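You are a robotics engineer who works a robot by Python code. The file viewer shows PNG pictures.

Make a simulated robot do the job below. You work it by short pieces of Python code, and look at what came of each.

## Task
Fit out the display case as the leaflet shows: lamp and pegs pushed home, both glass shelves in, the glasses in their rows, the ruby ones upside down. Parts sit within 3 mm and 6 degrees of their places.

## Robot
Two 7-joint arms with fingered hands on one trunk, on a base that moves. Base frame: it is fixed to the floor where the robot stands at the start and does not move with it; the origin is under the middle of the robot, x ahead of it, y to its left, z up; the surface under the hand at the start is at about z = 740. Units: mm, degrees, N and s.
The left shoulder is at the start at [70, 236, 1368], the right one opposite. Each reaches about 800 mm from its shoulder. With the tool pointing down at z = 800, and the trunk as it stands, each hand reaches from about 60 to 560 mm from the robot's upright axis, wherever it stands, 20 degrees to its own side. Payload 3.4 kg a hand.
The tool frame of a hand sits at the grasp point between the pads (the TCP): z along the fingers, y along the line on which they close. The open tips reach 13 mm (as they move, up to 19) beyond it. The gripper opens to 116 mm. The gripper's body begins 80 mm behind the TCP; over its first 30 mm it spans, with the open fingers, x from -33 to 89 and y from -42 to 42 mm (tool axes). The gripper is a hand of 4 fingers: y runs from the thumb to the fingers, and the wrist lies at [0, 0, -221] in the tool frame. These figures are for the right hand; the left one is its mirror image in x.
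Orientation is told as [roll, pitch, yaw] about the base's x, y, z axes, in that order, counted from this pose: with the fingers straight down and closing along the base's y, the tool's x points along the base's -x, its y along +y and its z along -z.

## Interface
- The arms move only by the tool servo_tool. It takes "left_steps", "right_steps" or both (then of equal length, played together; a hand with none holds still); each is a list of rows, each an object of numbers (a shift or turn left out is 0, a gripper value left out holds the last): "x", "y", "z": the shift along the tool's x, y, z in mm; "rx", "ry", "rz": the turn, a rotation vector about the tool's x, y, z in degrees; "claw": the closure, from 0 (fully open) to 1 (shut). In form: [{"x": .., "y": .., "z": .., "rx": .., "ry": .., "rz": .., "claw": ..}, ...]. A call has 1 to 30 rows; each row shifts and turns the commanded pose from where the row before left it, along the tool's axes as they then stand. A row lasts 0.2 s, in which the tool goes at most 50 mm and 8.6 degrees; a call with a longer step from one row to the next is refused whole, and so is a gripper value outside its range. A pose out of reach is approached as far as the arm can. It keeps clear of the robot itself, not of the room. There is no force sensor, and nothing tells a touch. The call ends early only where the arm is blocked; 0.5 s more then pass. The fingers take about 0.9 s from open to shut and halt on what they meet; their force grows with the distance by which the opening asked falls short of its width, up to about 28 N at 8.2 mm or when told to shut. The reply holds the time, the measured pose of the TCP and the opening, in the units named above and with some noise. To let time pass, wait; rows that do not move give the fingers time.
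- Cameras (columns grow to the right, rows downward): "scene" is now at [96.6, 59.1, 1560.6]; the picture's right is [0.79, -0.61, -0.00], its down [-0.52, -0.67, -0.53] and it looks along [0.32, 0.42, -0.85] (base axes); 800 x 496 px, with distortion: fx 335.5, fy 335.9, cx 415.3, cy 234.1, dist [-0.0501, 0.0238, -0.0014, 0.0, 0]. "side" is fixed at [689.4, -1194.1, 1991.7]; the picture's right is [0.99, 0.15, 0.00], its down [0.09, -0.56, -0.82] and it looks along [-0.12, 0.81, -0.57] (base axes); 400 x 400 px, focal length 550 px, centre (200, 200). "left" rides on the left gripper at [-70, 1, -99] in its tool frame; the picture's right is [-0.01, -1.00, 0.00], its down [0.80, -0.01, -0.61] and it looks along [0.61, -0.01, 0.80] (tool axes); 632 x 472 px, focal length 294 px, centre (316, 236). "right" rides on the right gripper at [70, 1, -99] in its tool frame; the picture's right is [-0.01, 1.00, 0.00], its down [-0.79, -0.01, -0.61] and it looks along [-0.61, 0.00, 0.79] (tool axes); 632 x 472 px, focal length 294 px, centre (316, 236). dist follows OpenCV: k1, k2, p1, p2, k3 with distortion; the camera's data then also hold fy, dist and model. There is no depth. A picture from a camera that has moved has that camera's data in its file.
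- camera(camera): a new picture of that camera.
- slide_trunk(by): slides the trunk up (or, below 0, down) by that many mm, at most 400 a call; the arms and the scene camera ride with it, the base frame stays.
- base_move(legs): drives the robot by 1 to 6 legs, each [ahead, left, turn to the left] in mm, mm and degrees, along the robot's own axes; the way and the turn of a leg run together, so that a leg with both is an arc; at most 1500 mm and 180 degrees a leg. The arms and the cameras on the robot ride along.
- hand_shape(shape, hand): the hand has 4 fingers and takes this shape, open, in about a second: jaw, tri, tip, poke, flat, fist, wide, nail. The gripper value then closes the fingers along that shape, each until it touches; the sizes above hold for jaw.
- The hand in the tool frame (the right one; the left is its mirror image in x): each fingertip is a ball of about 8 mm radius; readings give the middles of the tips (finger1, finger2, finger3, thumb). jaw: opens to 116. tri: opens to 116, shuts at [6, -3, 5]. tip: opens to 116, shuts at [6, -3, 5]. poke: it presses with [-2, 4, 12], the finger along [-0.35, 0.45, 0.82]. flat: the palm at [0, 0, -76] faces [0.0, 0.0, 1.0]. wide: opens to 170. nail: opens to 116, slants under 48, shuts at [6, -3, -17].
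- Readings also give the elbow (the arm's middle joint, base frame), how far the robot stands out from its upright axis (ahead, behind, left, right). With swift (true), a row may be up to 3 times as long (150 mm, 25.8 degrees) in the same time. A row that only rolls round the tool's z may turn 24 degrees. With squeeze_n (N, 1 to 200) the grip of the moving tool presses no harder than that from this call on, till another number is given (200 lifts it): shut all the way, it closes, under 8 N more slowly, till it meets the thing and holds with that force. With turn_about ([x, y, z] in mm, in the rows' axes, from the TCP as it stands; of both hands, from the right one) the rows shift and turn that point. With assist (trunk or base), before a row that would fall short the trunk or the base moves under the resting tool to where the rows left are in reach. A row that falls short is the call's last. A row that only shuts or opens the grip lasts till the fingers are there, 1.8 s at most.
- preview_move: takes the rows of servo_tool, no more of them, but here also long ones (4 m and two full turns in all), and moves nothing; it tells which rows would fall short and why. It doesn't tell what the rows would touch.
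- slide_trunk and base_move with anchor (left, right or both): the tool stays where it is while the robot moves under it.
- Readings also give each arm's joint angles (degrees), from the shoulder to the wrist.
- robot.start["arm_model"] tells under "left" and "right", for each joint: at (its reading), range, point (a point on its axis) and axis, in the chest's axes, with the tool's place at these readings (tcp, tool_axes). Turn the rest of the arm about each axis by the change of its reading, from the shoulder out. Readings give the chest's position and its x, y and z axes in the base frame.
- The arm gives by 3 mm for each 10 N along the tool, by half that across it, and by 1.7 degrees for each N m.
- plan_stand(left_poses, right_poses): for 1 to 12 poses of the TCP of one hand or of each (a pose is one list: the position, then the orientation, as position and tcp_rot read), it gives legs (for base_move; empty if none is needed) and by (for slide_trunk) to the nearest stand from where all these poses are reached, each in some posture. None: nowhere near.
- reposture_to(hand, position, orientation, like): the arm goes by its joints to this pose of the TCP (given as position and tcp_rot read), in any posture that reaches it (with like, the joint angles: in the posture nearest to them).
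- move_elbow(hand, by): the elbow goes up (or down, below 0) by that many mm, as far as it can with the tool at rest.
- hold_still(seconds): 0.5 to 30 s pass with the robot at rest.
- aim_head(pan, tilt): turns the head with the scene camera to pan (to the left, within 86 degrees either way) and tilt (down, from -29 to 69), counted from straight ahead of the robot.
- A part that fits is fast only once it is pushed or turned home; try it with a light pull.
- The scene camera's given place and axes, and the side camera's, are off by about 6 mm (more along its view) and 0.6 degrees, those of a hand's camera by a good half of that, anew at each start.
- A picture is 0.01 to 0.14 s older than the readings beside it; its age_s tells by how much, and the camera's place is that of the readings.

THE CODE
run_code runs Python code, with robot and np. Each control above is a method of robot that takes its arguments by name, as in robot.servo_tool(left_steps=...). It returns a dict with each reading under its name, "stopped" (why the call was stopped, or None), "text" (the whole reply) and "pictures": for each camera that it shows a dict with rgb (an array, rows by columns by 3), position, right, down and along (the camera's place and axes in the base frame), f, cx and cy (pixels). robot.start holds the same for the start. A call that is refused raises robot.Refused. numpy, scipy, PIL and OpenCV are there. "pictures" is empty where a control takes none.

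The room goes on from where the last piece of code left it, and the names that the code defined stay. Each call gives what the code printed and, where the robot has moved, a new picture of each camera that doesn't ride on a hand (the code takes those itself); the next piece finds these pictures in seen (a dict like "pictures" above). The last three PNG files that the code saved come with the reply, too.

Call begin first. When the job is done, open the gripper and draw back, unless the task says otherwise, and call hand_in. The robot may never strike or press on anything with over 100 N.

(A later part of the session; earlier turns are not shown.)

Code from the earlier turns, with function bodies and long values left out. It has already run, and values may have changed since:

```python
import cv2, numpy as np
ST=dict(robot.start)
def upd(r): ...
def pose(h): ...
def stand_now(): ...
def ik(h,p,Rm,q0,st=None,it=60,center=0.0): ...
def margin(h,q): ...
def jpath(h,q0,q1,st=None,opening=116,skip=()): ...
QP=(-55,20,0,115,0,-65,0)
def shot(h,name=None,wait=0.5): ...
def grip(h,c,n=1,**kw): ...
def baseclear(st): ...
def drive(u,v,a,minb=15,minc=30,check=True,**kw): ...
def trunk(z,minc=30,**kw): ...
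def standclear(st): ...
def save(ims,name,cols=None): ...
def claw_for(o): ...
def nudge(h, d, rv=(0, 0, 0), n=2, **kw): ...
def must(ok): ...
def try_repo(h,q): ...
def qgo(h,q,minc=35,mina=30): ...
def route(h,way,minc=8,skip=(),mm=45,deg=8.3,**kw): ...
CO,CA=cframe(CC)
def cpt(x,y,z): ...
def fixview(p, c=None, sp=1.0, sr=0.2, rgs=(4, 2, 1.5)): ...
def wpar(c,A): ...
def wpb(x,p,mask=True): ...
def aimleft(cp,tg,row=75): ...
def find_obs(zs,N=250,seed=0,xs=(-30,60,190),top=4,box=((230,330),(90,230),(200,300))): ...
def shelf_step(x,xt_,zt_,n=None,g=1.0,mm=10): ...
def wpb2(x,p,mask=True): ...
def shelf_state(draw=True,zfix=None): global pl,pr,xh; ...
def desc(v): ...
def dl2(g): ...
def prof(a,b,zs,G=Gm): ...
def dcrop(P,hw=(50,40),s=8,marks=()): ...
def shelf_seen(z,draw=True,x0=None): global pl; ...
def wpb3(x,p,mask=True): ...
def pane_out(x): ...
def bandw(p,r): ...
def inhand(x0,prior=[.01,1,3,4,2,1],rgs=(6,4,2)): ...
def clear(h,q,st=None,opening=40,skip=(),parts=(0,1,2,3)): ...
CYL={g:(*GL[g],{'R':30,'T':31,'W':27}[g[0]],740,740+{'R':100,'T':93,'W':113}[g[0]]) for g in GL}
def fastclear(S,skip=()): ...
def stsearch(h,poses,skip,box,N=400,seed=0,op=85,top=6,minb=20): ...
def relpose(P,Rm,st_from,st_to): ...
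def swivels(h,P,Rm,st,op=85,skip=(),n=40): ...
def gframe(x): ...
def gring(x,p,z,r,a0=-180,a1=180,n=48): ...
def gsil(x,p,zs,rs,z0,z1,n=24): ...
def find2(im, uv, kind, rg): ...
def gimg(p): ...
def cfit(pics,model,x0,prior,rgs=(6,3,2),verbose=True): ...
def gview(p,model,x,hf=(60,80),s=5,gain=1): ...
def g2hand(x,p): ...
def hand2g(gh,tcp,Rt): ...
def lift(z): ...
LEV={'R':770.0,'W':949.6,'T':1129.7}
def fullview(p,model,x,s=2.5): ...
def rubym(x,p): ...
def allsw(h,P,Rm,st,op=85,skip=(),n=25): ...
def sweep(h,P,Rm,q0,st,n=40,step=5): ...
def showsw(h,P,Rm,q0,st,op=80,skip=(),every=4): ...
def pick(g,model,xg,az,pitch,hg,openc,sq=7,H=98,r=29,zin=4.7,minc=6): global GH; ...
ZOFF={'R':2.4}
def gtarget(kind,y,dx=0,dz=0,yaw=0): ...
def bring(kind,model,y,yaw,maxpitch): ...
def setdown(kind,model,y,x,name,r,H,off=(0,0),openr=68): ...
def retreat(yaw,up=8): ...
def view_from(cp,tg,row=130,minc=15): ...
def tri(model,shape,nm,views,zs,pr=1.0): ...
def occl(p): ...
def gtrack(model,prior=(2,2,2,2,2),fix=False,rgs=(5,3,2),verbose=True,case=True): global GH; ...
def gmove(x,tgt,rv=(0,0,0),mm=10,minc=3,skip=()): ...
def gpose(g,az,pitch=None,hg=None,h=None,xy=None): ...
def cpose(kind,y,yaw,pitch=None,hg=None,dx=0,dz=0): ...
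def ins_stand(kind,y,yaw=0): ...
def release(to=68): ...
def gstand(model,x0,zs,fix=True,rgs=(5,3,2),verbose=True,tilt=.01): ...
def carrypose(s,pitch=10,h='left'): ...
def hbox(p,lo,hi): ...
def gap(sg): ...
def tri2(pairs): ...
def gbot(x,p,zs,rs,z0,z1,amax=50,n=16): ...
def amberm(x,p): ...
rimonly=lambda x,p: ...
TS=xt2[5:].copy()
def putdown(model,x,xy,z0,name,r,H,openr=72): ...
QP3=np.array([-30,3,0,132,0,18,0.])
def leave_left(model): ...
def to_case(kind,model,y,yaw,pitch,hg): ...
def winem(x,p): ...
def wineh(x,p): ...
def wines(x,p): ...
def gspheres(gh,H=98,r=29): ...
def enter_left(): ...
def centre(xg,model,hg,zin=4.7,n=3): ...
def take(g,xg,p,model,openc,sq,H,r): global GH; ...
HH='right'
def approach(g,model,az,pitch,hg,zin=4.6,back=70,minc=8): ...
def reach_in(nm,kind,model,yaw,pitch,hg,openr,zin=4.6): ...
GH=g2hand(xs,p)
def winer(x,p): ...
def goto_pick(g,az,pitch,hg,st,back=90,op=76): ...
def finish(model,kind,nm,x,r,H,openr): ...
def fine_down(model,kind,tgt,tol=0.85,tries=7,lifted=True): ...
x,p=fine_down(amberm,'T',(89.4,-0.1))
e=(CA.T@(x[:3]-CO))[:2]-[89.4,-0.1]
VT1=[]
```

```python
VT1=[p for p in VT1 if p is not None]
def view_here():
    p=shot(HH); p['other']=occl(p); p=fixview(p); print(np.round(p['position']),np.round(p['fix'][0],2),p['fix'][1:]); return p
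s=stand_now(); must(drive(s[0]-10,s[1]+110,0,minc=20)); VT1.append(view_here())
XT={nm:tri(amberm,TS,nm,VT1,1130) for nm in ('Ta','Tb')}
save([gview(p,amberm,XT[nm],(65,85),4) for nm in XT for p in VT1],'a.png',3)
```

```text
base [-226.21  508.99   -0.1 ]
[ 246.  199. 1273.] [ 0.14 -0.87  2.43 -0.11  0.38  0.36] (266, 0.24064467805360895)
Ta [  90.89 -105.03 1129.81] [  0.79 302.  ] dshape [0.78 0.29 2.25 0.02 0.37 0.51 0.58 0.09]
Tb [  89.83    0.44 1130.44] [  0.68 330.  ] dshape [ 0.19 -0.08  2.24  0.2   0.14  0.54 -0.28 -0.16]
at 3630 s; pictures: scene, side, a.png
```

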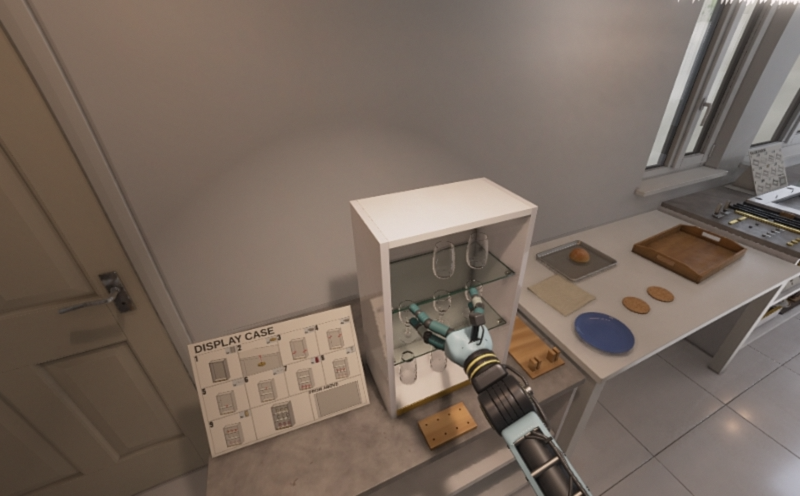

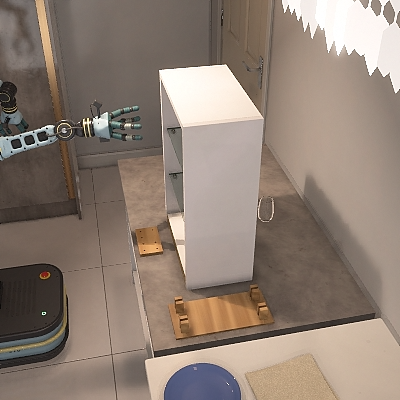

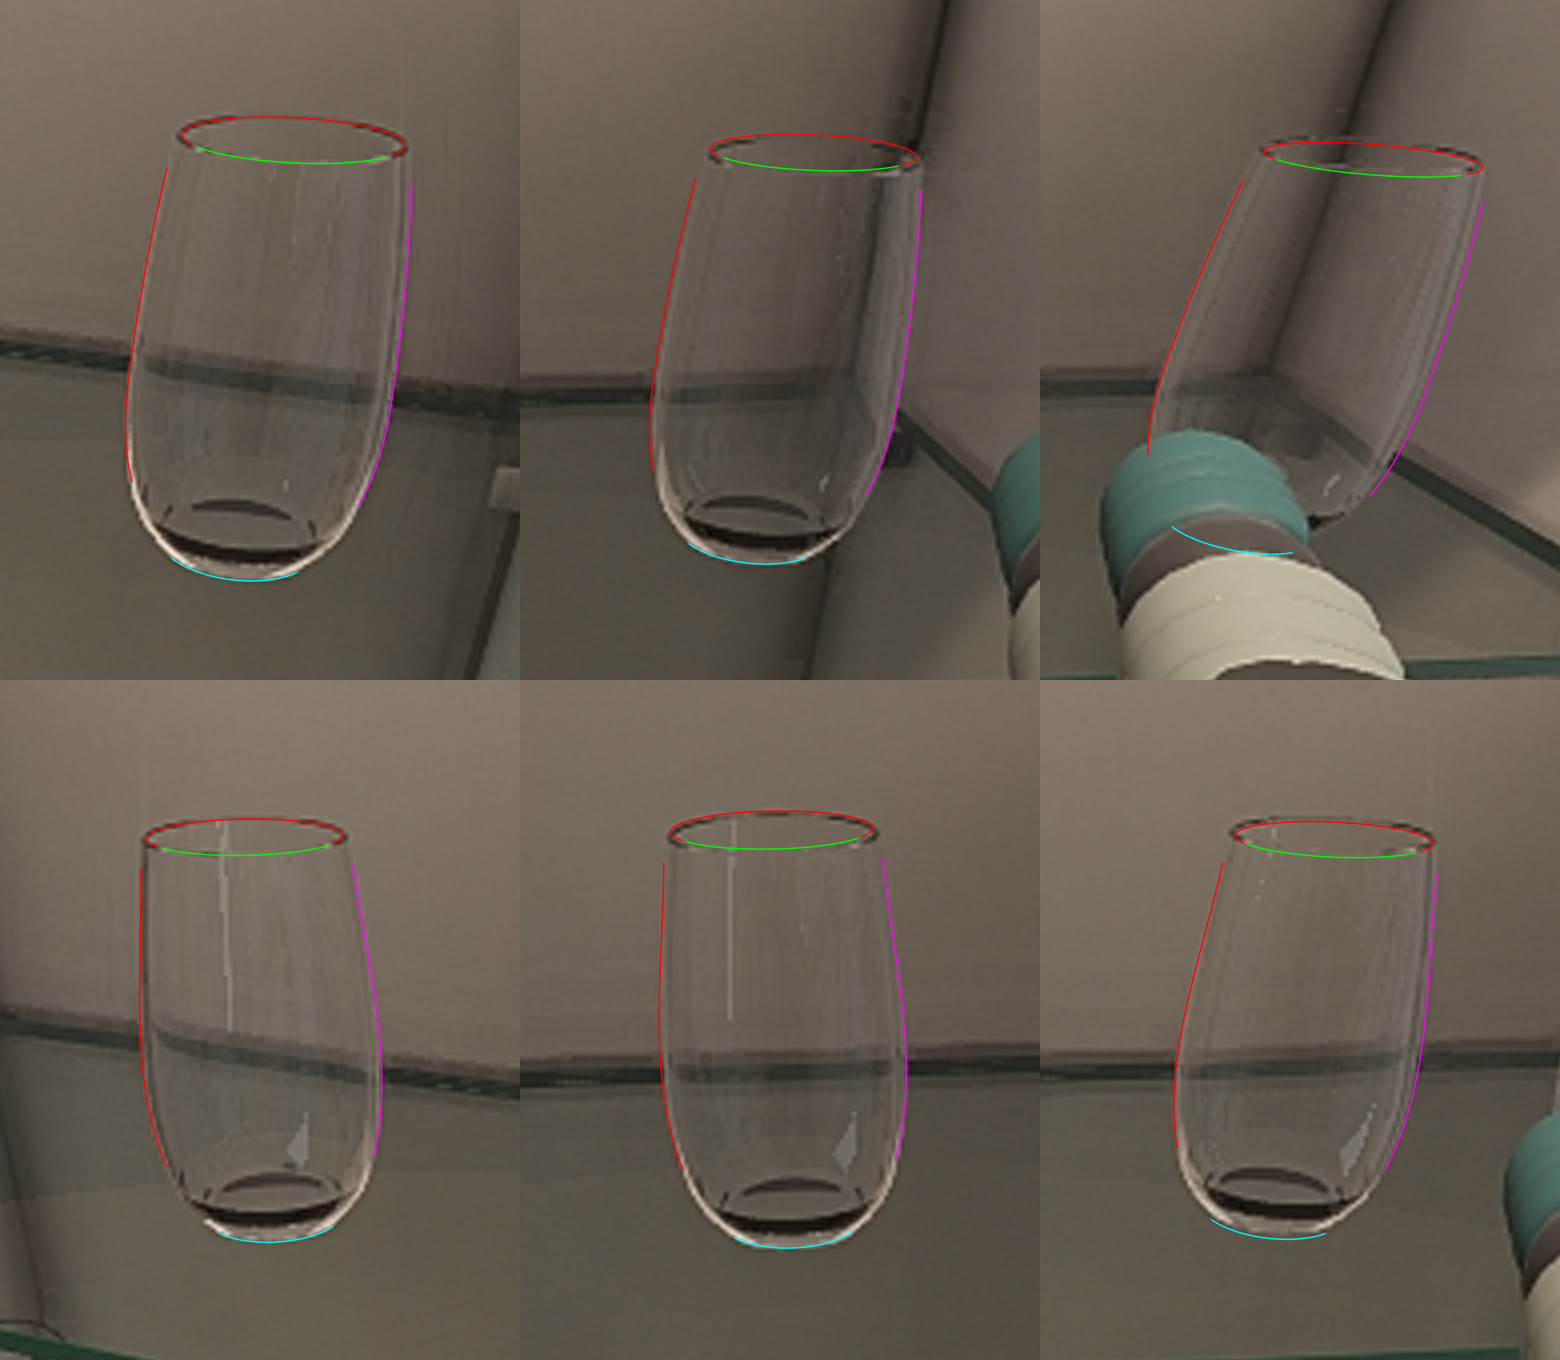

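```python
def search(h,g,azs,grid,q00,pitch=11,hg=50,back=75,top=10,qo=None):
    global HH
    res=[]; o_='left' if h=='right' else 'right'
    for az in azs:
        Pg,Rg=gpose(g,az,pitch,hg,h=h); Pp=Pg-Rg[:,2]*back
        for st in grid:
            b=baseclear(st)
            if b[0]<22: continue
            co=clear(o_,np.array(qo,float),st,40)
            if co[0]<30: continue
            o=sweep(h,Pg,Rg,np.array(q00,float),st,n=10,step=9); best=None
            for q2 in o[::2]:
                q,ok=ik(h,Pp,Rg,q2,st)
                if not ok: continue
                c=min(min(clear(h,qq,st,76,parts=(0,1)),clear(h,qq,st,76,skip=(g,'counter'))) for qq in (q,q2)); m=min(margin(h,q),margin(h,q2))
                sc=min(c[0],45)+min(m,25)-max(0,20-min(abs(q[5]),abs(q2[5])))*0.5-max(0,35-q2[3])+min(b[0],45)*0.3
                if best is None or sc>best[0]: best=(sc,az,st,q,q2,c,m,b,co)
            if best: res.append(best)
    res.sort(key=lambda r:-r[0])
    for r in res[:top]: print(round(r[0]),r[1],r[2],np.round(r[3]),np.round(r[4]),r[5],round(r[6]),r[7],r[8])
    return res
import itertools,time
t0=time.time()
rl=search('left','T3',(-90,-100),list(itertools.product((560,600,640),(1070,1100),(-95,-108,-120),(1040,1090,1140))),[28,35,-2,49,61,-2,60],qo=QP3)
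print(time.time()-t0)
rr=search('right','T3',(72,80),list(itertools.product((5,),(-240,-160,-80),(60,75,88),(1000,1060))),[55,90,-106,45,61,61,136],qo=QP)
print(time.time()-t0)
```

```text
67 -90 (560, 1100, -120, 1040) [  0.  43.  12.  84.  -6. -23. 139.] [ 25.  42.  -1.  55.  -4. -12. 133.] (39.2, 'wall', 0) 33 (22, 'counter') (162.4, 'counter', 2)
66 -100 (600, 1100, -120, 1090) [  7.  28.  23.  74.  51. -16.  61.] [ 35.  47. -30.  40.  50.   7.  98.] (41.0, 'counter', 1) 38 (22, 'counter') (195.5, 'counter', 2)
64 -90 (640, 1100, -120, 1090) [ 17.   7.  31.  79.   3. -18.  83.] [35. 17. 26. 46.  5. -5. 84.] (40.0, 'leafbase', 3) 30 (22, 'counter') (189.2, 'counter', 3)
64 -90 (600, 1100, -120, 1090) [ 12.  16.  27.  78.   7. -17.  92.] [31. 26. 17. 45.  9. -4. 93.] (39.9, 'leafbase', 3) 39 (22, 'counter') (195.5, 'counter', 2)
61 -100 (560, 1100, -120, 1040) [ -1.  44.  19.  79.  46. -15.  86.] [ 28.  35.  19.  49.  73. -18.  35.] (32.0, 'wall', 0) 47 (22, 'counter') (162.4, 'counter', 2)
59 -100 (640, 1100, -120, 1090) [ 13.  16.  30.  76.  42. -21.  54.] [ 32.  38. -13.  43.  46.   1.  84.] (37.1, 'handle', 0) 39 (22, 'counter') (189.2, 'counter', 3)
57 -90 (560, 1100, -108, 1040) [ 24.  38. -13.  73. -11. -23. 141.] [ 49.  26. -13.  32. -12.  -4. 130.] (34.1, 'handle', 0) 30 (32, 'counter') (125.6, 'counter', 2)
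53 -90 (560, 1100, -120, 1090) [  4.  31.  18.  77.  -4. -15. 123.] [ 29.  35.   6.  42.  -3.  -1. 120.] (30.5, 'leaf4', 0) 40 (22, 'counter') (203.1, 'counter', 2)
52 -100 (560, 1100, -120, 1090) [-1. 46.  9. 71. 49. -4. 87.] [ 38.  50. -39.  33.  34.  13. 121.] (30.1, 'wall', 0) 31 (22, 'counter') (203.1, 'counter', 2)
52 -100 (600, 1100, -120, 1040) [  4.  35.  20.  82.  35. -20.  86.] [ 27.  36.   9.  54.  58. -13.  58.] (23.6, 'counter', 0) 52 (22, 'counter') (153.0, 'counter', 2)
3.167368173599243
-14 72 (5, -240, 88, 1000) [ 14. 105. -74.  70.  82.  46. 127.] [ 31.  88. -70.  48.  53.  34. 143.] (-52.0, 'case_r', 1) 29 (59, 'counter/trunk') (503.7, 'table', 0)
-14 72 (5, -160, 88, 1000) [-28. 114. -69.  74. 108.  74. 129.] [-34. 105. -47.  59.  97.  58. 132.] (-52.0, 'case_b', 1) 32 (59, 'counter/trunk') (522.5, 'table', 0)
-14 72 (5, -240, 75, 1000) [  86.   87. -117.   67.   50.   26.  136.] [  78.   65. -119.   38.   54.   33.  146.] (-52.0, 'case_r', 1) 26 (42, 'counter') (496.9, 'counter', 2)
-14 72 (5, -160, 75, 1000) [  86.  100. -116.   74.   41.   30.  140.] [  82.   82. -119.   56.   51.   33.  140.] (-52.0, 'case_r', 1) 28 (42, 'counter') (496.9, 'counter', 2)
-19 72 (5, -80, 88, 1000) [  16.  112. -104.   73.   90.   73.  129.] [ 17. 104. -94.  63.  85.  61. 132.] (-57.5, 'Wa', 0) 35 (59, 'counter/trunk') (525.8, 'counter', 2)
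-19 72 (5, -160, 75, 1060) [-10.  91. -37.  65.  64.  41. 126.] [ 27.  71. -49.  43.  24.  34. 148.] (-55.8, 'case_r', 1) 24 (42, 'counter') (496.9, 'counter', 2)
-20 72 (5, -80, 75, 1000) [  84.  111. -116.   77.   34.   37.  144.] [  84.   95. -120.   64.   45.   37.  141.] (-58.0, 'case_r', 1) 27 (42, 'counter') (496.9, 'counter', 2)
-21 80 (5, -80, 75, 1060) [  62.   90. -123.   50.   57.   63.  138.] [  58.   75. -120.   35.   61.   61.  143.] (-57.5, 'shelf1', 1) 24 (42, 'counter') (496.9, 'counter', 2)
-23 80 (5, -80, 88, 1000) [  47.  108. -123.   55.   69.   74.  140.] [  49.   99. -117.   48.   67.   66.  143.] (-60.4, 'case_r', 0) 24 (59, 'counter/trunk') (525.8, 'counter', 2)
-24 72 (5, -240, 88, 1060) [  54.   95. -111.   60.   76.   46.  125.] [  51.   74. -110.   31.   72.   45.  141.] (-58.0, 'case_r', 1) 29 (59, 'counter/trunk') (522.9, 'table', 0)
4.17320442199707
at 3630 s; pictures: none, as the robot has not moved
```

```python
t0=time.time()
rl=search('left','T3',(-90,-94,-98),list(itertools.product((560,580,600,620),(1095,1110),(-116,-122,-130),(1020,1045,1070))),[25,42,-1,55,-4,-12,133],qo=QP3,top=0)
print(time.time()-t0)
for r in rl[:16]:
    st=r[2]; cv=min(min(clear('left',r[3],(*st[:3],z),76,skip=('counter',)) ,clear('left',r[4],(*st[:3],z+10),50,skip=('counter','T3'))) for z in np.linspace(st[3],1433,14))
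    print(round(r[0]),r[1],r[2],np.round(r[3]),np.round(r[4]),r[5],round(r[6]),r[7],'vert',cv)
```

```text
4.615244150161743
71 -98 (580, 1110, -122, 1045) [  1.  39.  21.  80.  32. -17.  93.] [ 28.  34.  20.  49.  65. -15.  42.] (39.2, 'counter', 0) 47 (31, 'counter') vert (37.1, 'handle', 0)
70 -98 (580, 1110, -130, 1045) [-15.  40.  36.  84.  37. -15.  93.] [ 11.  43.  25.  56.  68. -12.  53.] (39.7, 'leaf4', 0) 51 (31, 'counter') vert (39.7, 'leaf4', 0)
69 -98 (560, 1110, -122, 1070) [  0.  40.  21.  74.  46. -12.  80.] [ 35.  54. -36.  39.  54.   8. 104.] (41.0, 'counter', 1) 37 (31, 'counter') vert (43.8, 'T3', 3)
69 -94 (580, 1110, -130, 1045) [-14.  40.  33.  86.  13. -18. 119.] [  8.  48.  15.  59.  18.  -8. 115.] (41.0, 'counter', 1) 52 (31, 'counter') vert (41.6, 'handle', 0)
69 -90 (600, 1110, -130, 1070) [-10.  37.  26.  85. -13. -21. 141.] [ 13.  40.  17.  57. -13. -10. 137.] (39.9, 'leafbase', 3) 31 (31, 'counter') vert (39.9, 'leafbase', 3)
69 -90 (580, 1110, -130, 1045) [-15.  42.  28.  88.  -7. -22. 143.] [  8.  46.  15.  60.  -6. -12. 138.] (38.6, 'wall', 0) 29 (31, 'counter') vert (38.6, 'wall', 0)
69 -94 (620, 1110, -130, 1070) [ -7.  32.  30.  85.   5. -18. 116.] [ 14.  40.  17.  57.   8.  -8. 114.] (40.8, 'counter', 1) 55 (31, 'counter') vert (40.3, 'handle', 0)
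68 -98 (560, 1110, -116, 1045) [ 11.  40.  10.  74.  36. -15.  91.] [ 45.  48. -41.  37.  36.   4. 116.] (41.0, 'counter', 1) 35 (34, 'counter') vert (37.3, 'handle', 0)
68 -94 (600, 1110, -130, 1070) [ -9.  34.  31.  84.   9. -16. 116.] [ 12.  43.  16.  55.  12.  -6. 115.] (41.0, 'counter', 1) 53 (31, 'counter') vert (43.2, 'handle', 0)
68 -94 (560, 1110, -130, 1020) [-20.  45.  36.  88.  17. -18. 122.] [  3.  54.  16.  61.  23.  -9. 117.] (39.3, 'leaf4', 0) 46 (31, 'counter') vert (39.0, 'leaf4', 0)
68 -90 (600, 1110, -122, 1070) [  6.  29.  18.  80.  -8. -20. 124.] [ 29.  32.  11.  48.  -8.  -7. 120.] (39.9, 'leafbase', 3) 46 (31, 'counter') vert (39.9, 'leafbase', 3)
67 -98 (620, 1110, -130, 1070) [ -7.  32.  33.  83.  30. -16.  91.] [12. 45. 12. 55. 37. -4. 93.] (41.0, 'counter', 1) 53 (31, 'counter') vert (39.2, 'handle', 0)
67 -94 (560, 1110, -116, 1045) [ 11.  41.   6.  76.   9. -17. 120.] [ 40.  42. -19.  40.  14.  -2. 120.] (41.0, 'counter', 1) 38 (34, 'counter') vert (36.9, 'handle', 0)
67 -98 (580, 1110, -122, 1070) [  6.  30.  28.  76.  46. -18.  67.] [ 31.  50. -23.  42.  49.   4.  97.] (41.0, 'counter', 1) 40 (31, 'counter') vert (43.8, 'T3', 3)
67 -90 (620, 1110, -130, 1070) [ -7.  34.  25.  86. -15. -23. 140.] [ 15.  38.  17.  58. -16. -12. 136.] (37.2, 'wall', 0) 32 (31, 'counter') vert (37.2, 'wall', 0)
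67 -90 (580, 1110, -122, 1070) [  4.  32.  18.  79.  -5. -19. 125.] [ 28.  35.   8.  47.  -4.  -6. 121.] (39.9, 'leafbase', 3) 45 (31, 'counter') vert (39.9, 'leafbase', 3)
at 3630 s; pictures: none, as the robot has not moved
```

```python
s=stand_now(); must(drive(-420,s[1],0,minc=15)); grip('right',claw_for(40))
must(qgo('right',QP3)); HH='left'
enter_left(); print(stand_now(),np.round(ST['left_joint angles']),np.round(ST['right_joint angles']))
```

```text
base [-425.53  509.53    0.  ]
  q [-29.   2.  -1. 132.  -1.  17.   0.] f 1
base [-421.63  502.36    0.  ]
chest 1430.4
[-19. -11.  12. 117.  39. -22.  45.]
base [-420.42  598.03    0.1 ]
base [-419.35  604.47  -69.4 ]
base [-267.74  847.05  -69.4 ]
base [-103.48  954.84  -69.5 ]
base [  7.14 995.88 -69.5 ]
base [ 140.73 1039.06  -69.5 ]
base [ 269.29 1090.91  -69.4 ]
base [ 389.47 1136.54  -69.5 ]
base [ 393.9  1135.81  -89.8 ]
base [ 494.01 1145.97  -89.8 ]
base [ 497.17 1326.63  -90.  ]
(np.float64(497.16972426208787), np.float64(1326.6267731646153), np.float64(-90.0), 1429.4) [-19. -11.  12. 117.  39. -22.  45.] [-29.   2.  -1. 132.  -1.  18.   0.]
at 3671 s; pictures: scene, side
```

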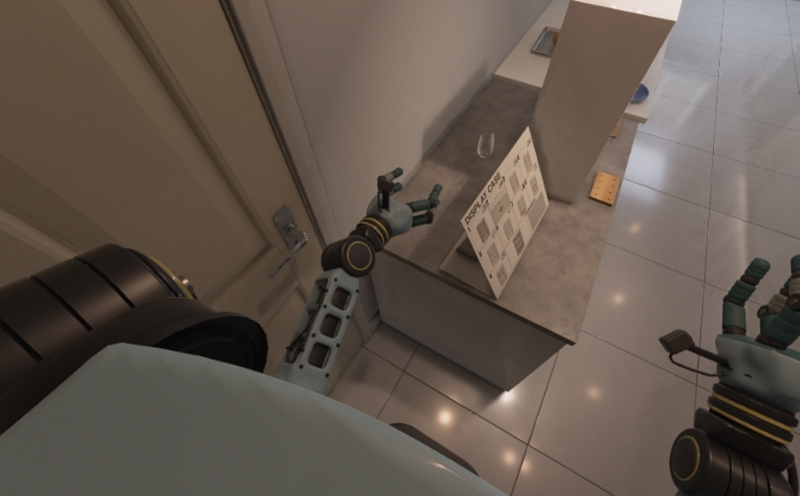

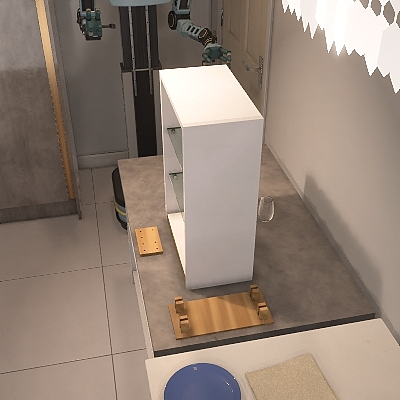

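```python
stG=(595,1112,-128,1060); AZ=-93
Pg,Rg=gpose('T3',AZ,11,50); Pp=Pg-Rg[:,2]*75
qW,ok=ik('left',Pp,Rg,[-8,38,28,84,5,-18,121],stG); print(np.round(qW),ok,clear('left',qW,stG,76,skip=('counter',)),clear('left',qW,stG,76,parts=(0,1)))
must(drive(530,1290,-128))
s=stand_now(); q0=np.array(ST['left_joint angles'],float)
print(jpath('left',q0,qW,opening=76))
for t in np.linspace(0,1,6): print(standclear((s[0]+(stG[0]-s[0])*t,s[1]+(stG[1]-s[1])*t,-128,1433))[0], clear('left',qW,(s[0]+(stG[0]-s[0])*t,s[1]+(stG[1]-s[1])*t,-128,1433),76), clear('right',ST['right_joint angles'],(s[0]+(stG[0]-s[0])*t,s[1]+(stG[1]-s[1])*t,-128,1433),40))
```

```text
[ -7.  36.  27.  84.   4. -18. 121.] True (43.5, 'leafbase', 3) (44.8, 'counter', 0)
base [ 529.65 1291.42 -129.3 ]
(61.8, 'leaf4', 2)
(156, 'wall') (94.9, 'handle', 0) (94.6, 'cab', 1)
(143, 'wall') (85.5, 'handle', 0) (126.7, 'cab', 1)
(130, 'wall') (76.8, 'handle', 0) (157.9, 'cab', 1)
(104, 'counter') (70.7, 'handle', 0) (190.0, 'cab', 1)
(69, 'counter') (60.2, 'wall', 0) (220.8, 'cab', 0)
(33, 'counter') (47.1, 'wall', 0) (248.5, 'cab', 0)
at 3673 s; pictures: scene, side
```

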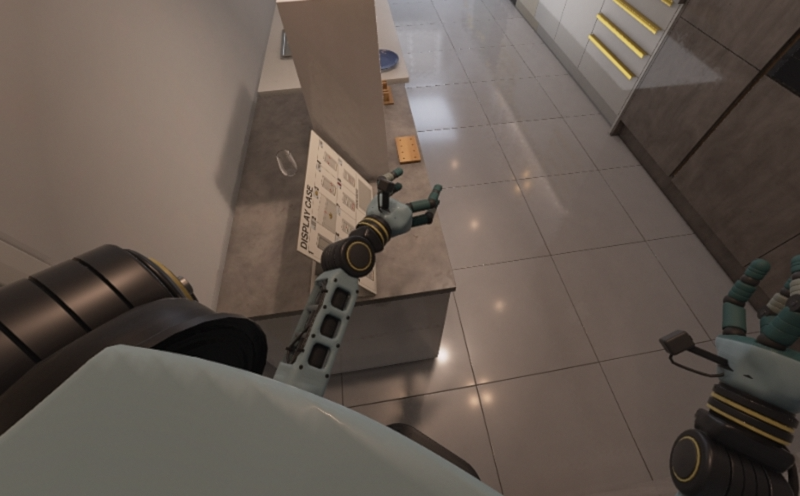

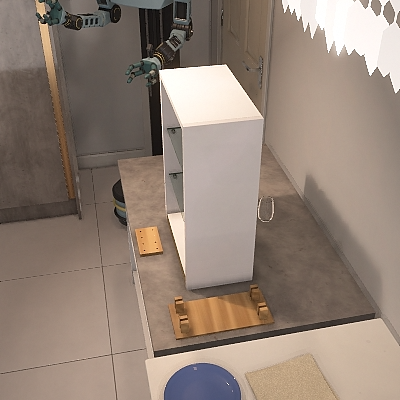

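```python
p0,Ra=pose('left'); print(p0)
must(route('left',[(p0+[0,0,70],Ra)],mm=25,minc=25)); grip('left',claw_for(76))
q0=np.array(ST['left_joint angles'],float); print(q0,jpath('left',q0,qW,opening=76))
assert jpath('left',q0,qW,opening=76)[0]>60
for t in (0.35,0.7,1.0):
    r=try_repo('left',q0+(qW-q0)*t); print(r,np.round(ST['left_joint angles']),np.round(pose('left')[0]))
    if not r: break
print(clear('left',ST['left_joint angles'],stG,76,skip=('counter',)),clear('left',ST['left_joint angles'],stG,76,parts=(0,1)))
```

```text
[ 411.42  717.76 1129.9 ]
[-17.1 -11.4  11.3 128.6  23.1 -33.6  60.5] (87.7, 'leaf4', 2)
True [-13.   5.  17. 113.  18. -29.  80.] [ 485.  633. 1130.]
True [-10.  22.  22.  97.  11. -23. 103.] [ 606.  536. 1123.]
True [ -5.  34.  29.  84.   8. -19. 115.] [ 728.  462. 1175.]
(41.7, 'T3', 3) (40.1, 'counter', 0)
at 3680 s; pictures: scene, side
```

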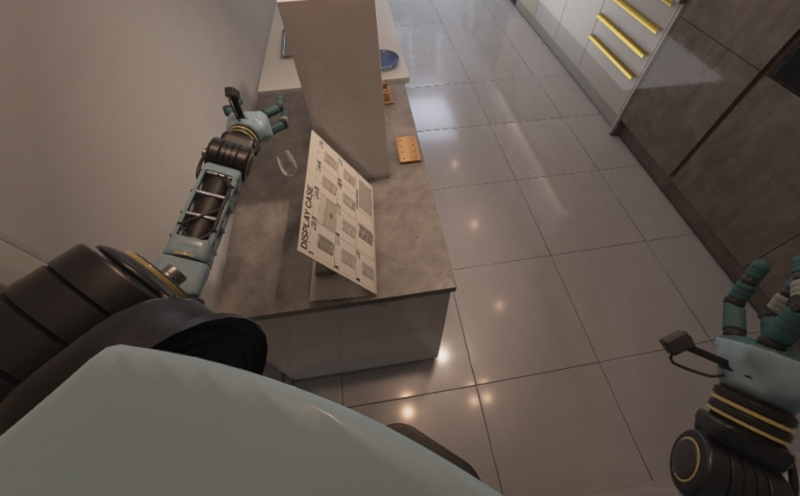

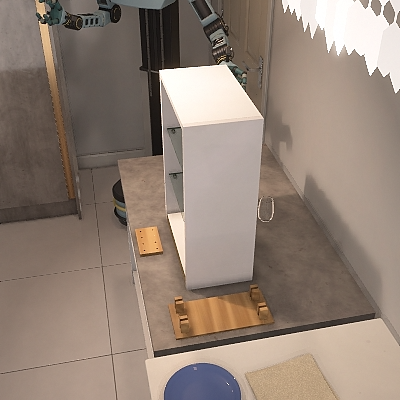

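```python
upd(robot.aim_head(pan=50,tilt=55))
must(drive(572,1165,-128,minc=25)); must(drive(593,1115,-128,minc=25))
s=stand_now(); print(s,pose('left')[0],ST['stopped'])
for z in (1400,1330,1260,1200,1150,1100,1075,1060): print(z,standclear((*s[:3],z)),clear('left',ST['left_joint angles'],(*s[:3],z),76,parts=(0,1)))
p=shot('left'); save([fullview(p,amberm,np.array([807,209,740,0,0.]))],'a.png')
```

```text
base [ 572.18 1166.21 -128.1 ]
base [ 590.14 1115.14 -128.2 ]
(np.float64(590.1433833562446), np.float64(1115.1449802966627), np.float64(-128.2), 1430.6) [ 806.3   287.48 1176.7 ] None
1400 ((36, 'counter'), (61.6, 'wall', 0)) (61.6, 'wall', 0)
1330 ((36, 'counter'), (49.2, 'handle', 0)) (49.2, 'handle', 0)
1260 ((36, 'counter'), (49.0, 'leaf4', 3)) (49.2, 'handle', 0)
1200 ((36, 'counter'), (48.6, 'leaf4', 3)) (49.2, 'handle', 0)
1150 ((36, 'counter'), (49.2, 'handle', 0)) (49.2, 'handle', 0)
1100 ((36, 'counter'), (45.3, 'T3', 3)) (53.2, 'handle', 0)
1075 ((36, 'counter'), (39.4, 'T3', 3)) (54.8, 'handle', 0)
1060 ((36, 'counter'), (28.0, 'counter', 2)) (40.7, 'counter', 0)
at 3686 s; pictures: scene, side, a.png
```

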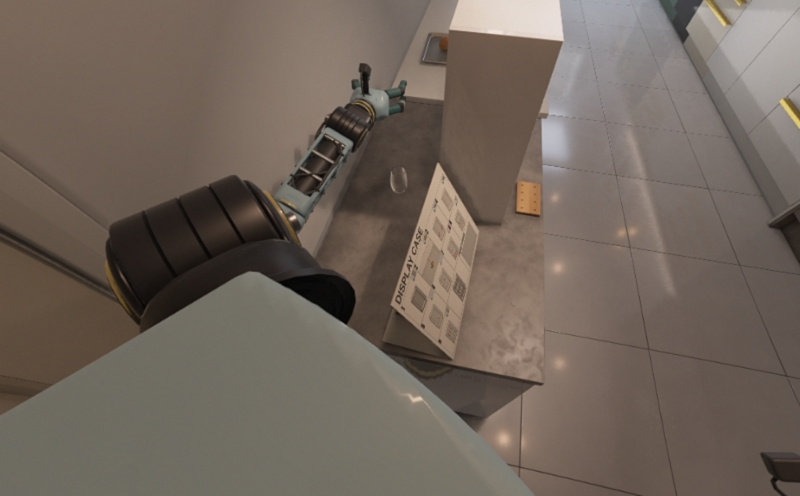

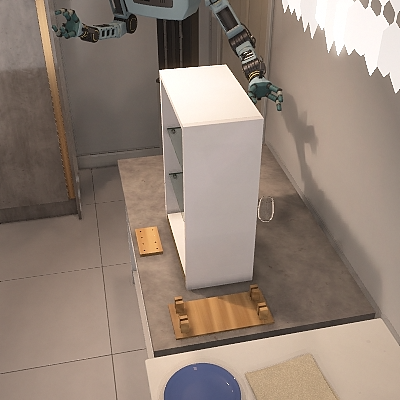

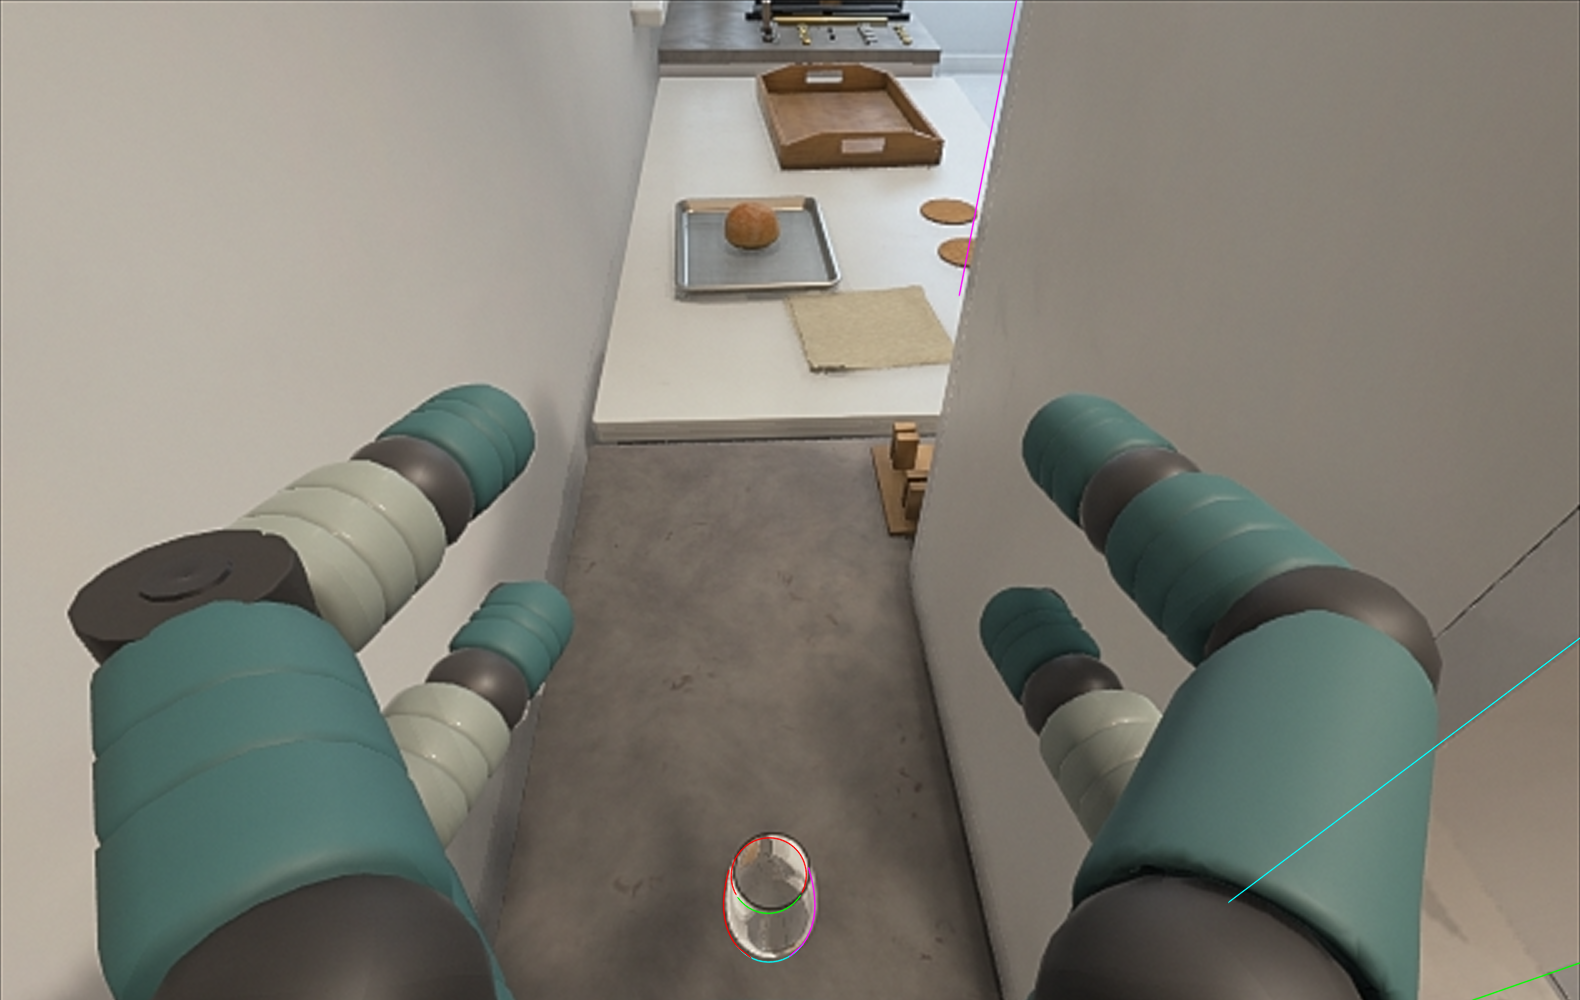

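```python
upd(robot.aim_head(pan=35,tilt=45))
xg=np.array([807,207,740,0,0.])
for z in (1280,1170,1095):
    must(trunk(z,minc=30)); print(ST['stopped'],np.round(pose('left')[0]),np.round(ST['left_joint angles']))
    p=shot('left'); xg=cfit([p],amberm,xg,[4,4,1,.01,.01],rgs=(5,3,2))
CYL['T3']=(*xg[:2],31,740,833)
save([fullview(p,amberm,xg)],'a.png')
```

```text
chest 1281.4
None [ 807.  286. 1026.] [ -5.  34.  29.  84.   8. -19. 115.]
cfit [805.82 208.46 741.46   0.    -0.  ] n [[48, 20, 16, 24, 24]] med 0.1 inl 1.0
chest 1168.6
None [805. 286. 916.] [ -5.  34.  29.  84.   8. -19. 114.]
cfit [805.76 207.77 741.11   0.    -0.  ] n [[48, 20, 16, 24, 24]] med 0.12 inl 0.99
chest 1095.7
None [806. 286. 840.] [ -5.  34.  29.  84.   8. -19. 114.]
cfit [805.92 207.34 739.76   0.    -0.  ] n [[47, 20, 16, 24, 24]] med 0.14 inl 1.0
at 3694 s; pictures: scene, side, a.png
```

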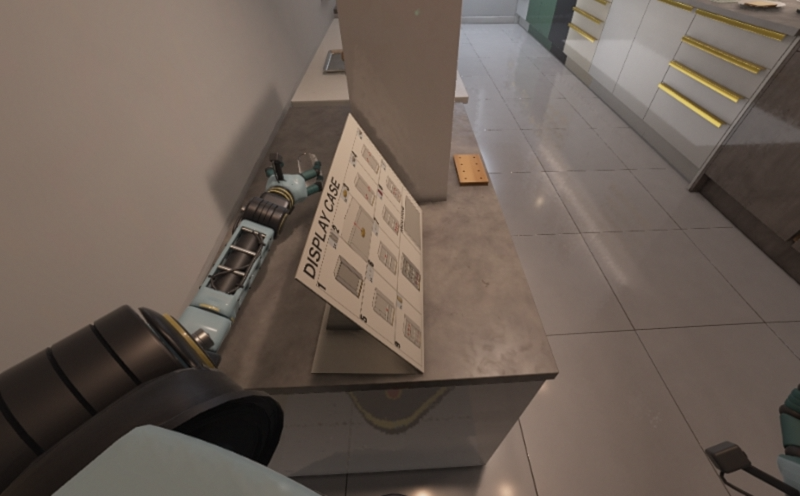

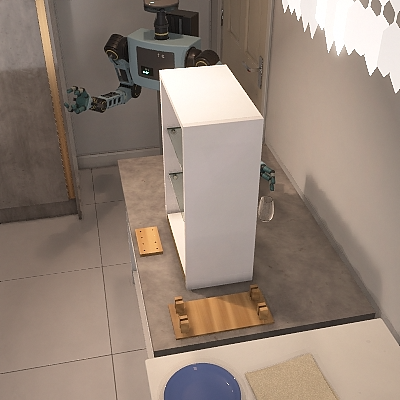

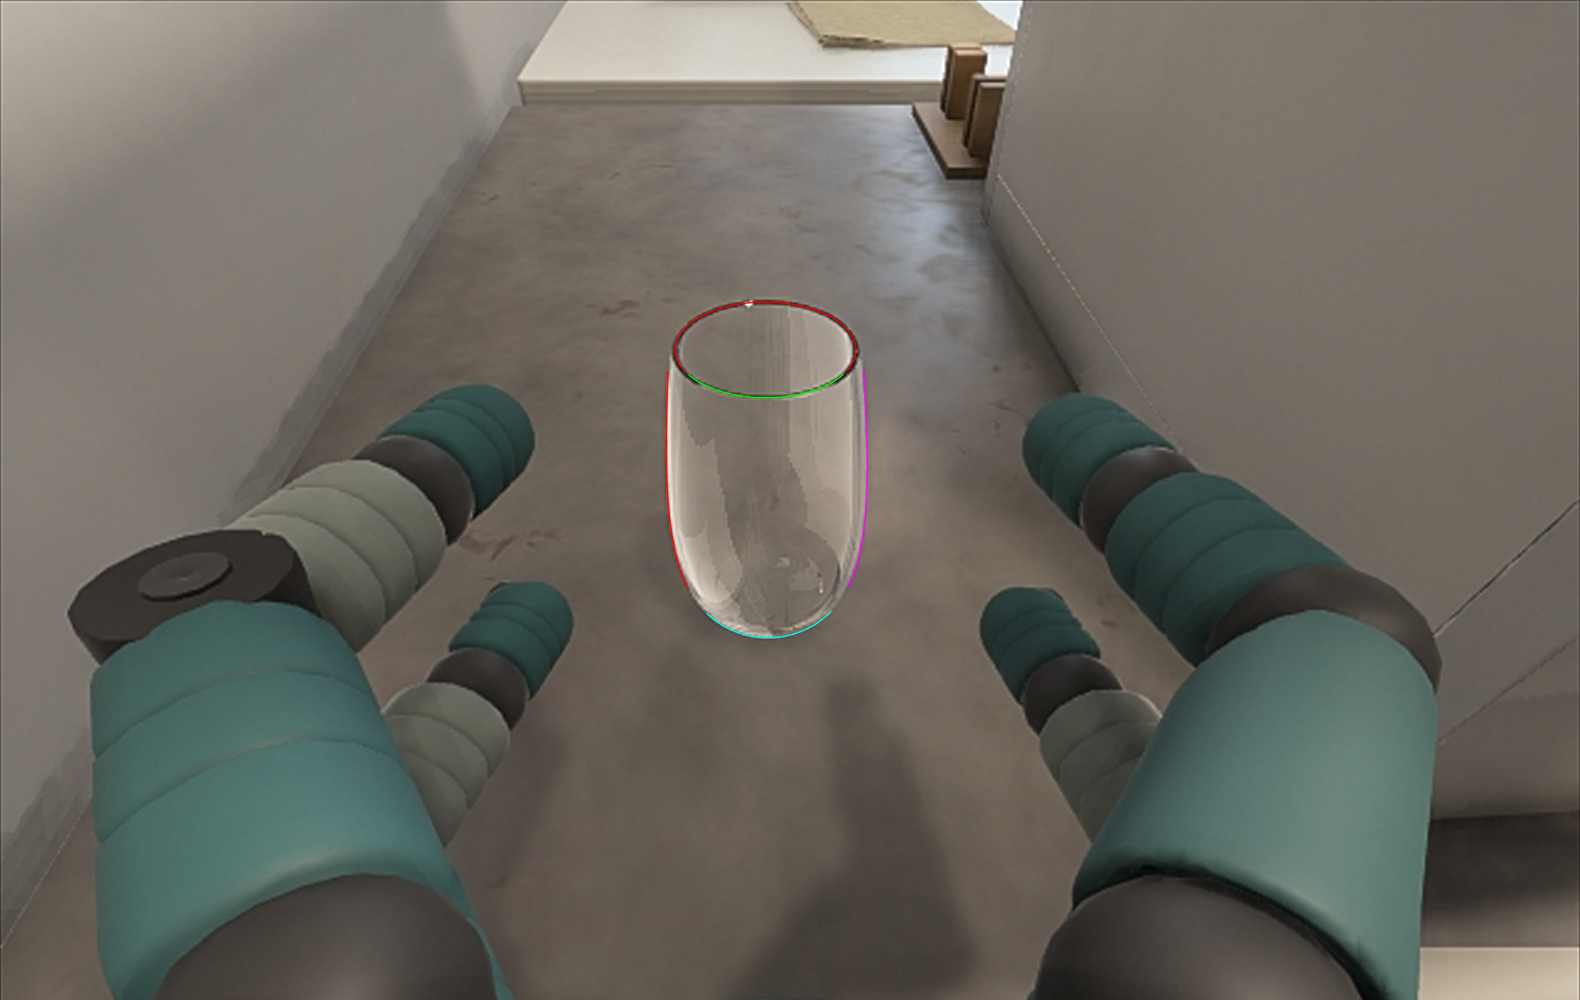

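```python
must(trunk(1066,minc=25))
Pg,Rg=gpose('T3',AZ,11,50)
for b in (70,50,32):
    must(route('left',[(Pg-Rg[:,2]*b,Rg)],minc=8,mm=12,skip=('T3',)))
    q=ST['left_joint angles']; print(b,np.round(q),np.round(pose('left')[0],1),clear('left',q,None,76,parts=(0,1)),clear('left',q,None,76,skip=('counter','T3')),ST['chest position'][2])
    assert clear('left',q,None,76,parts=(0,1))[0]>25
xs,p=gstand(amberm,xg,740.0,fix=False,verbose=False); print(xs,cfit.q,p['R'].T@(np.r_[xs[:2],xs[2]+50]-p['tcp'])); save([fullview(p,amberm,xs)],'a.png')
```

```text
chest 1067.5
70 [ -4.  35.  28.  81.   8. -17. 114.] [809.2 280.2 805.1] (48.1, 'counter', 0) (42.2, 'leafbase', 3) 1067.6
50 [  2.  36.  25.  74.   8. -14. 114.] [809.9 261.9 798.4] (49.1, 'counter', 0) (38.3, 'leafbase', 3) 1067.6
32 [  7.  39.  21.  67.  10. -12. 113.] [806.9 242.  797.7] (50.6, 'counter', 1) (41.7, 'leafbase', 3) 1067.6
[805.35 206.75 739.67   0.    -0.  ] (0.9090909090909091, 132) [ 1.44  0.38 36.33]
at 3698 s; pictures: scene, side, a.png
```

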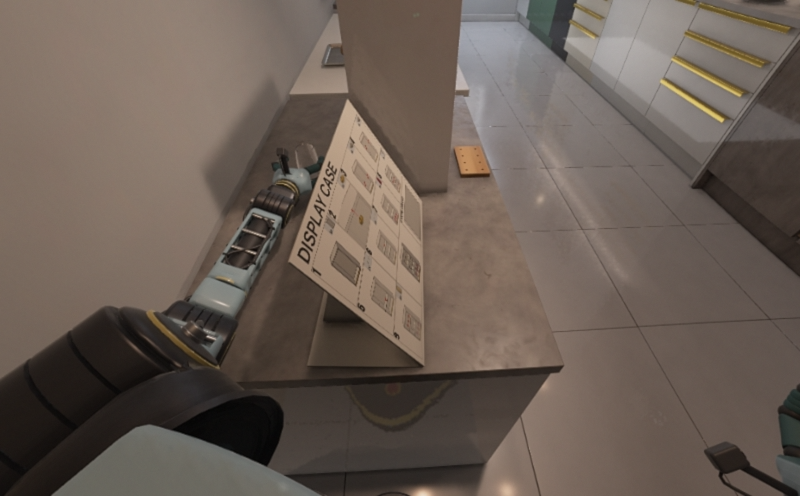

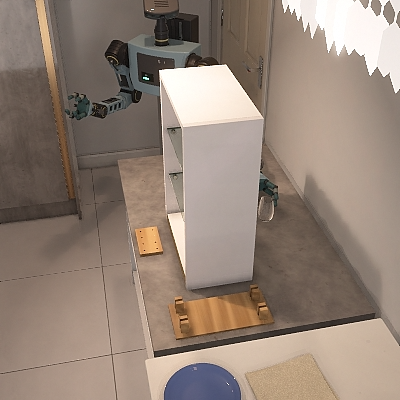

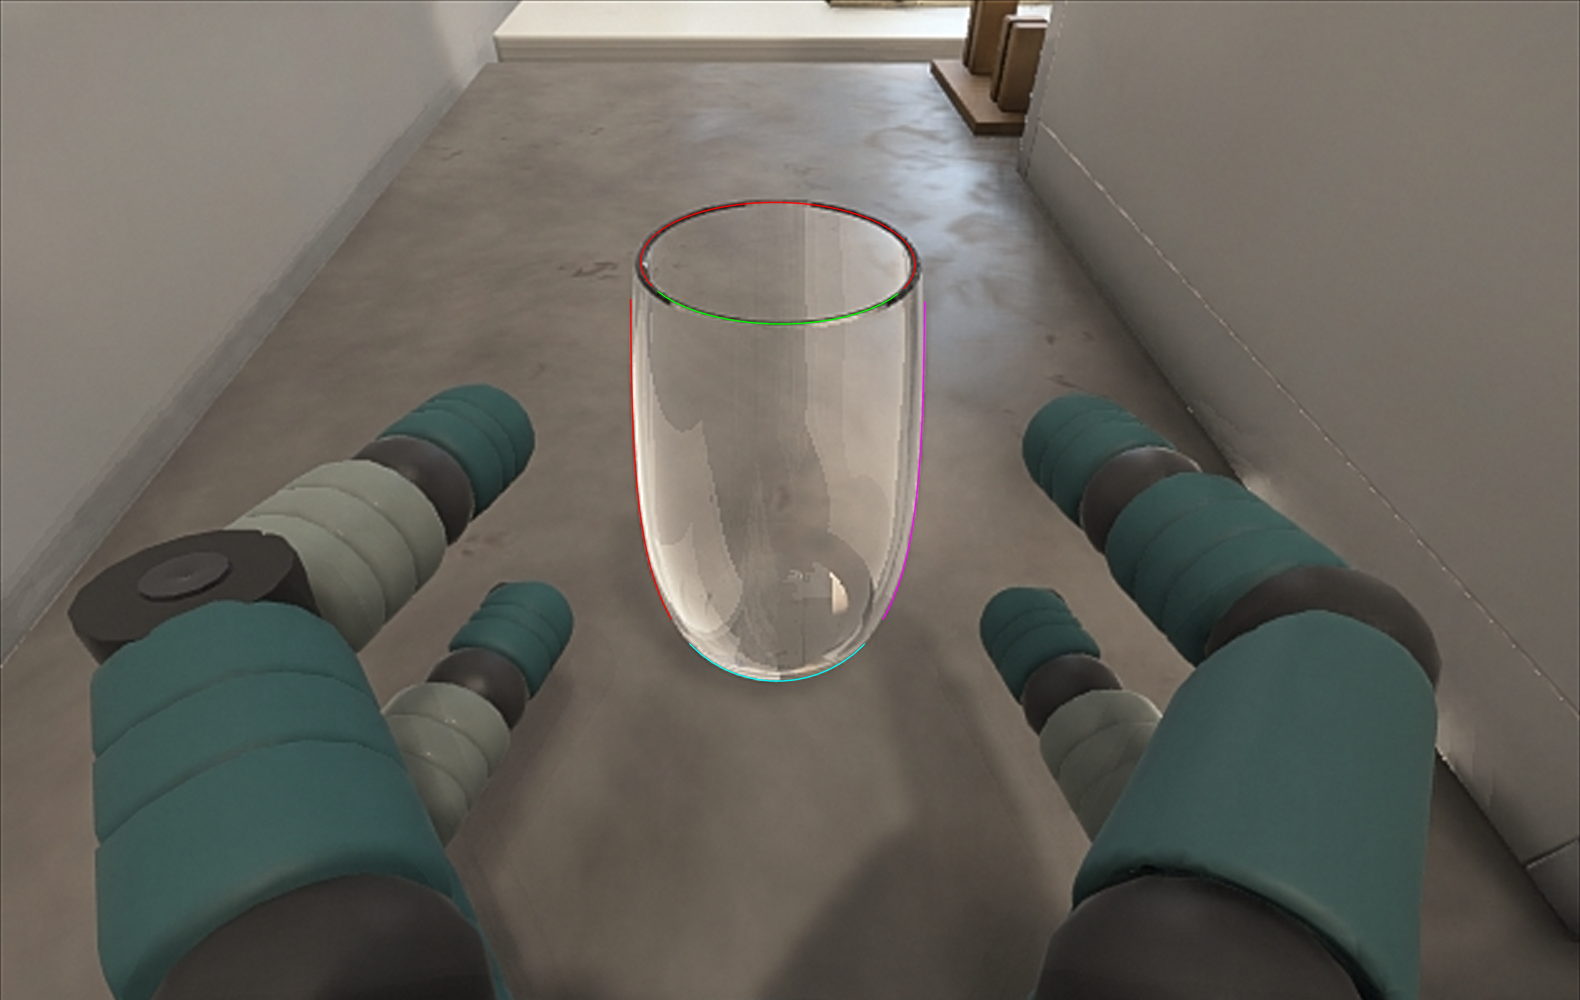

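```python
CYL['T3']=(*xs[:2],31,740,833); Pg,Rg=gpose('T3',AZ,11,50)
must(route('left',[(Pg,Rg)],minc=8,mm=10,skip=('T3',)))
xs,p=centre(xs,amberm,50,zin=4.8,n=5)
q=ST['left_joint angles']; print(np.round(q),clear('left',q,None,76,parts=(0,1)))
e=p['R'].T@(np.r_[xs[:2],xs[2]+50]-p['tcp'])-[0,0,4.8]; print(e)
if abs(e[0])<1.3 and np.abs(e[1:]).max()<0.9 and cfit.q[0]>0.8: x=take('T3',xs,p,amberm,64,7,92,29)
else: save([fullview(p,amberm,xs)],'a.png')
```

```text
glass [805.77 206.27 739.71] [  0.91 130.  ] err in tool [0.82 1.51 1.31]
glass [805.82 206.25 739.57] [  0.89 129.  ] err in tool [-0.72 -0.09 -0.41]
glass [805.33 206.11 739.23] [  0.91 129.  ] err in tool [ 0.52 -0.61 -0.15]
glass [805.23 206.96 739.83] [  0.91 130.  ] err in tool [0.28 0.71 0.12]
glass [805.25 206.98 739.88] [  0.91 129.  ] err in tool [0.33 0.67 0.13]
[ 18.  42.  13.  52.  12.  -6. 112.] (44.5, 'counter', 1)
[0.33 0.67 0.13]
47.7 [[-19.0, 30.3, 4.3], [18.7, 33.9, 5.4], [18.8, -32.9, 3.9], [-19.4, -31.9, 4.5]]
glass [806.34 206.57 738.98] tilt [-0.58  0.34] q [  0.93 114.  ] | hand [48.79 -0.05 14.2 ] -11.8 47.6 | fix None
glass [806.07 206.8  750.06] tilt [-0.64  0.36] q [  0.9 115. ] | hand [48.83 -0.08 14.25] -11.9 47.6 | fix None
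glass [806.3  206.92 749.8 ] tilt [-0.58  0.01] q [  0.91 115.  ] | hand [49.01  0.2  14.17] -11.9 47.7 | fix None
[[-18.1, 29.8, 4.4], [18.7, 33.9, 5.4], [18.8, -32.9, 3.9], [-18.8, -31.0, 3.6]]
at 3720 s; pictures: scene, side, a.png
```

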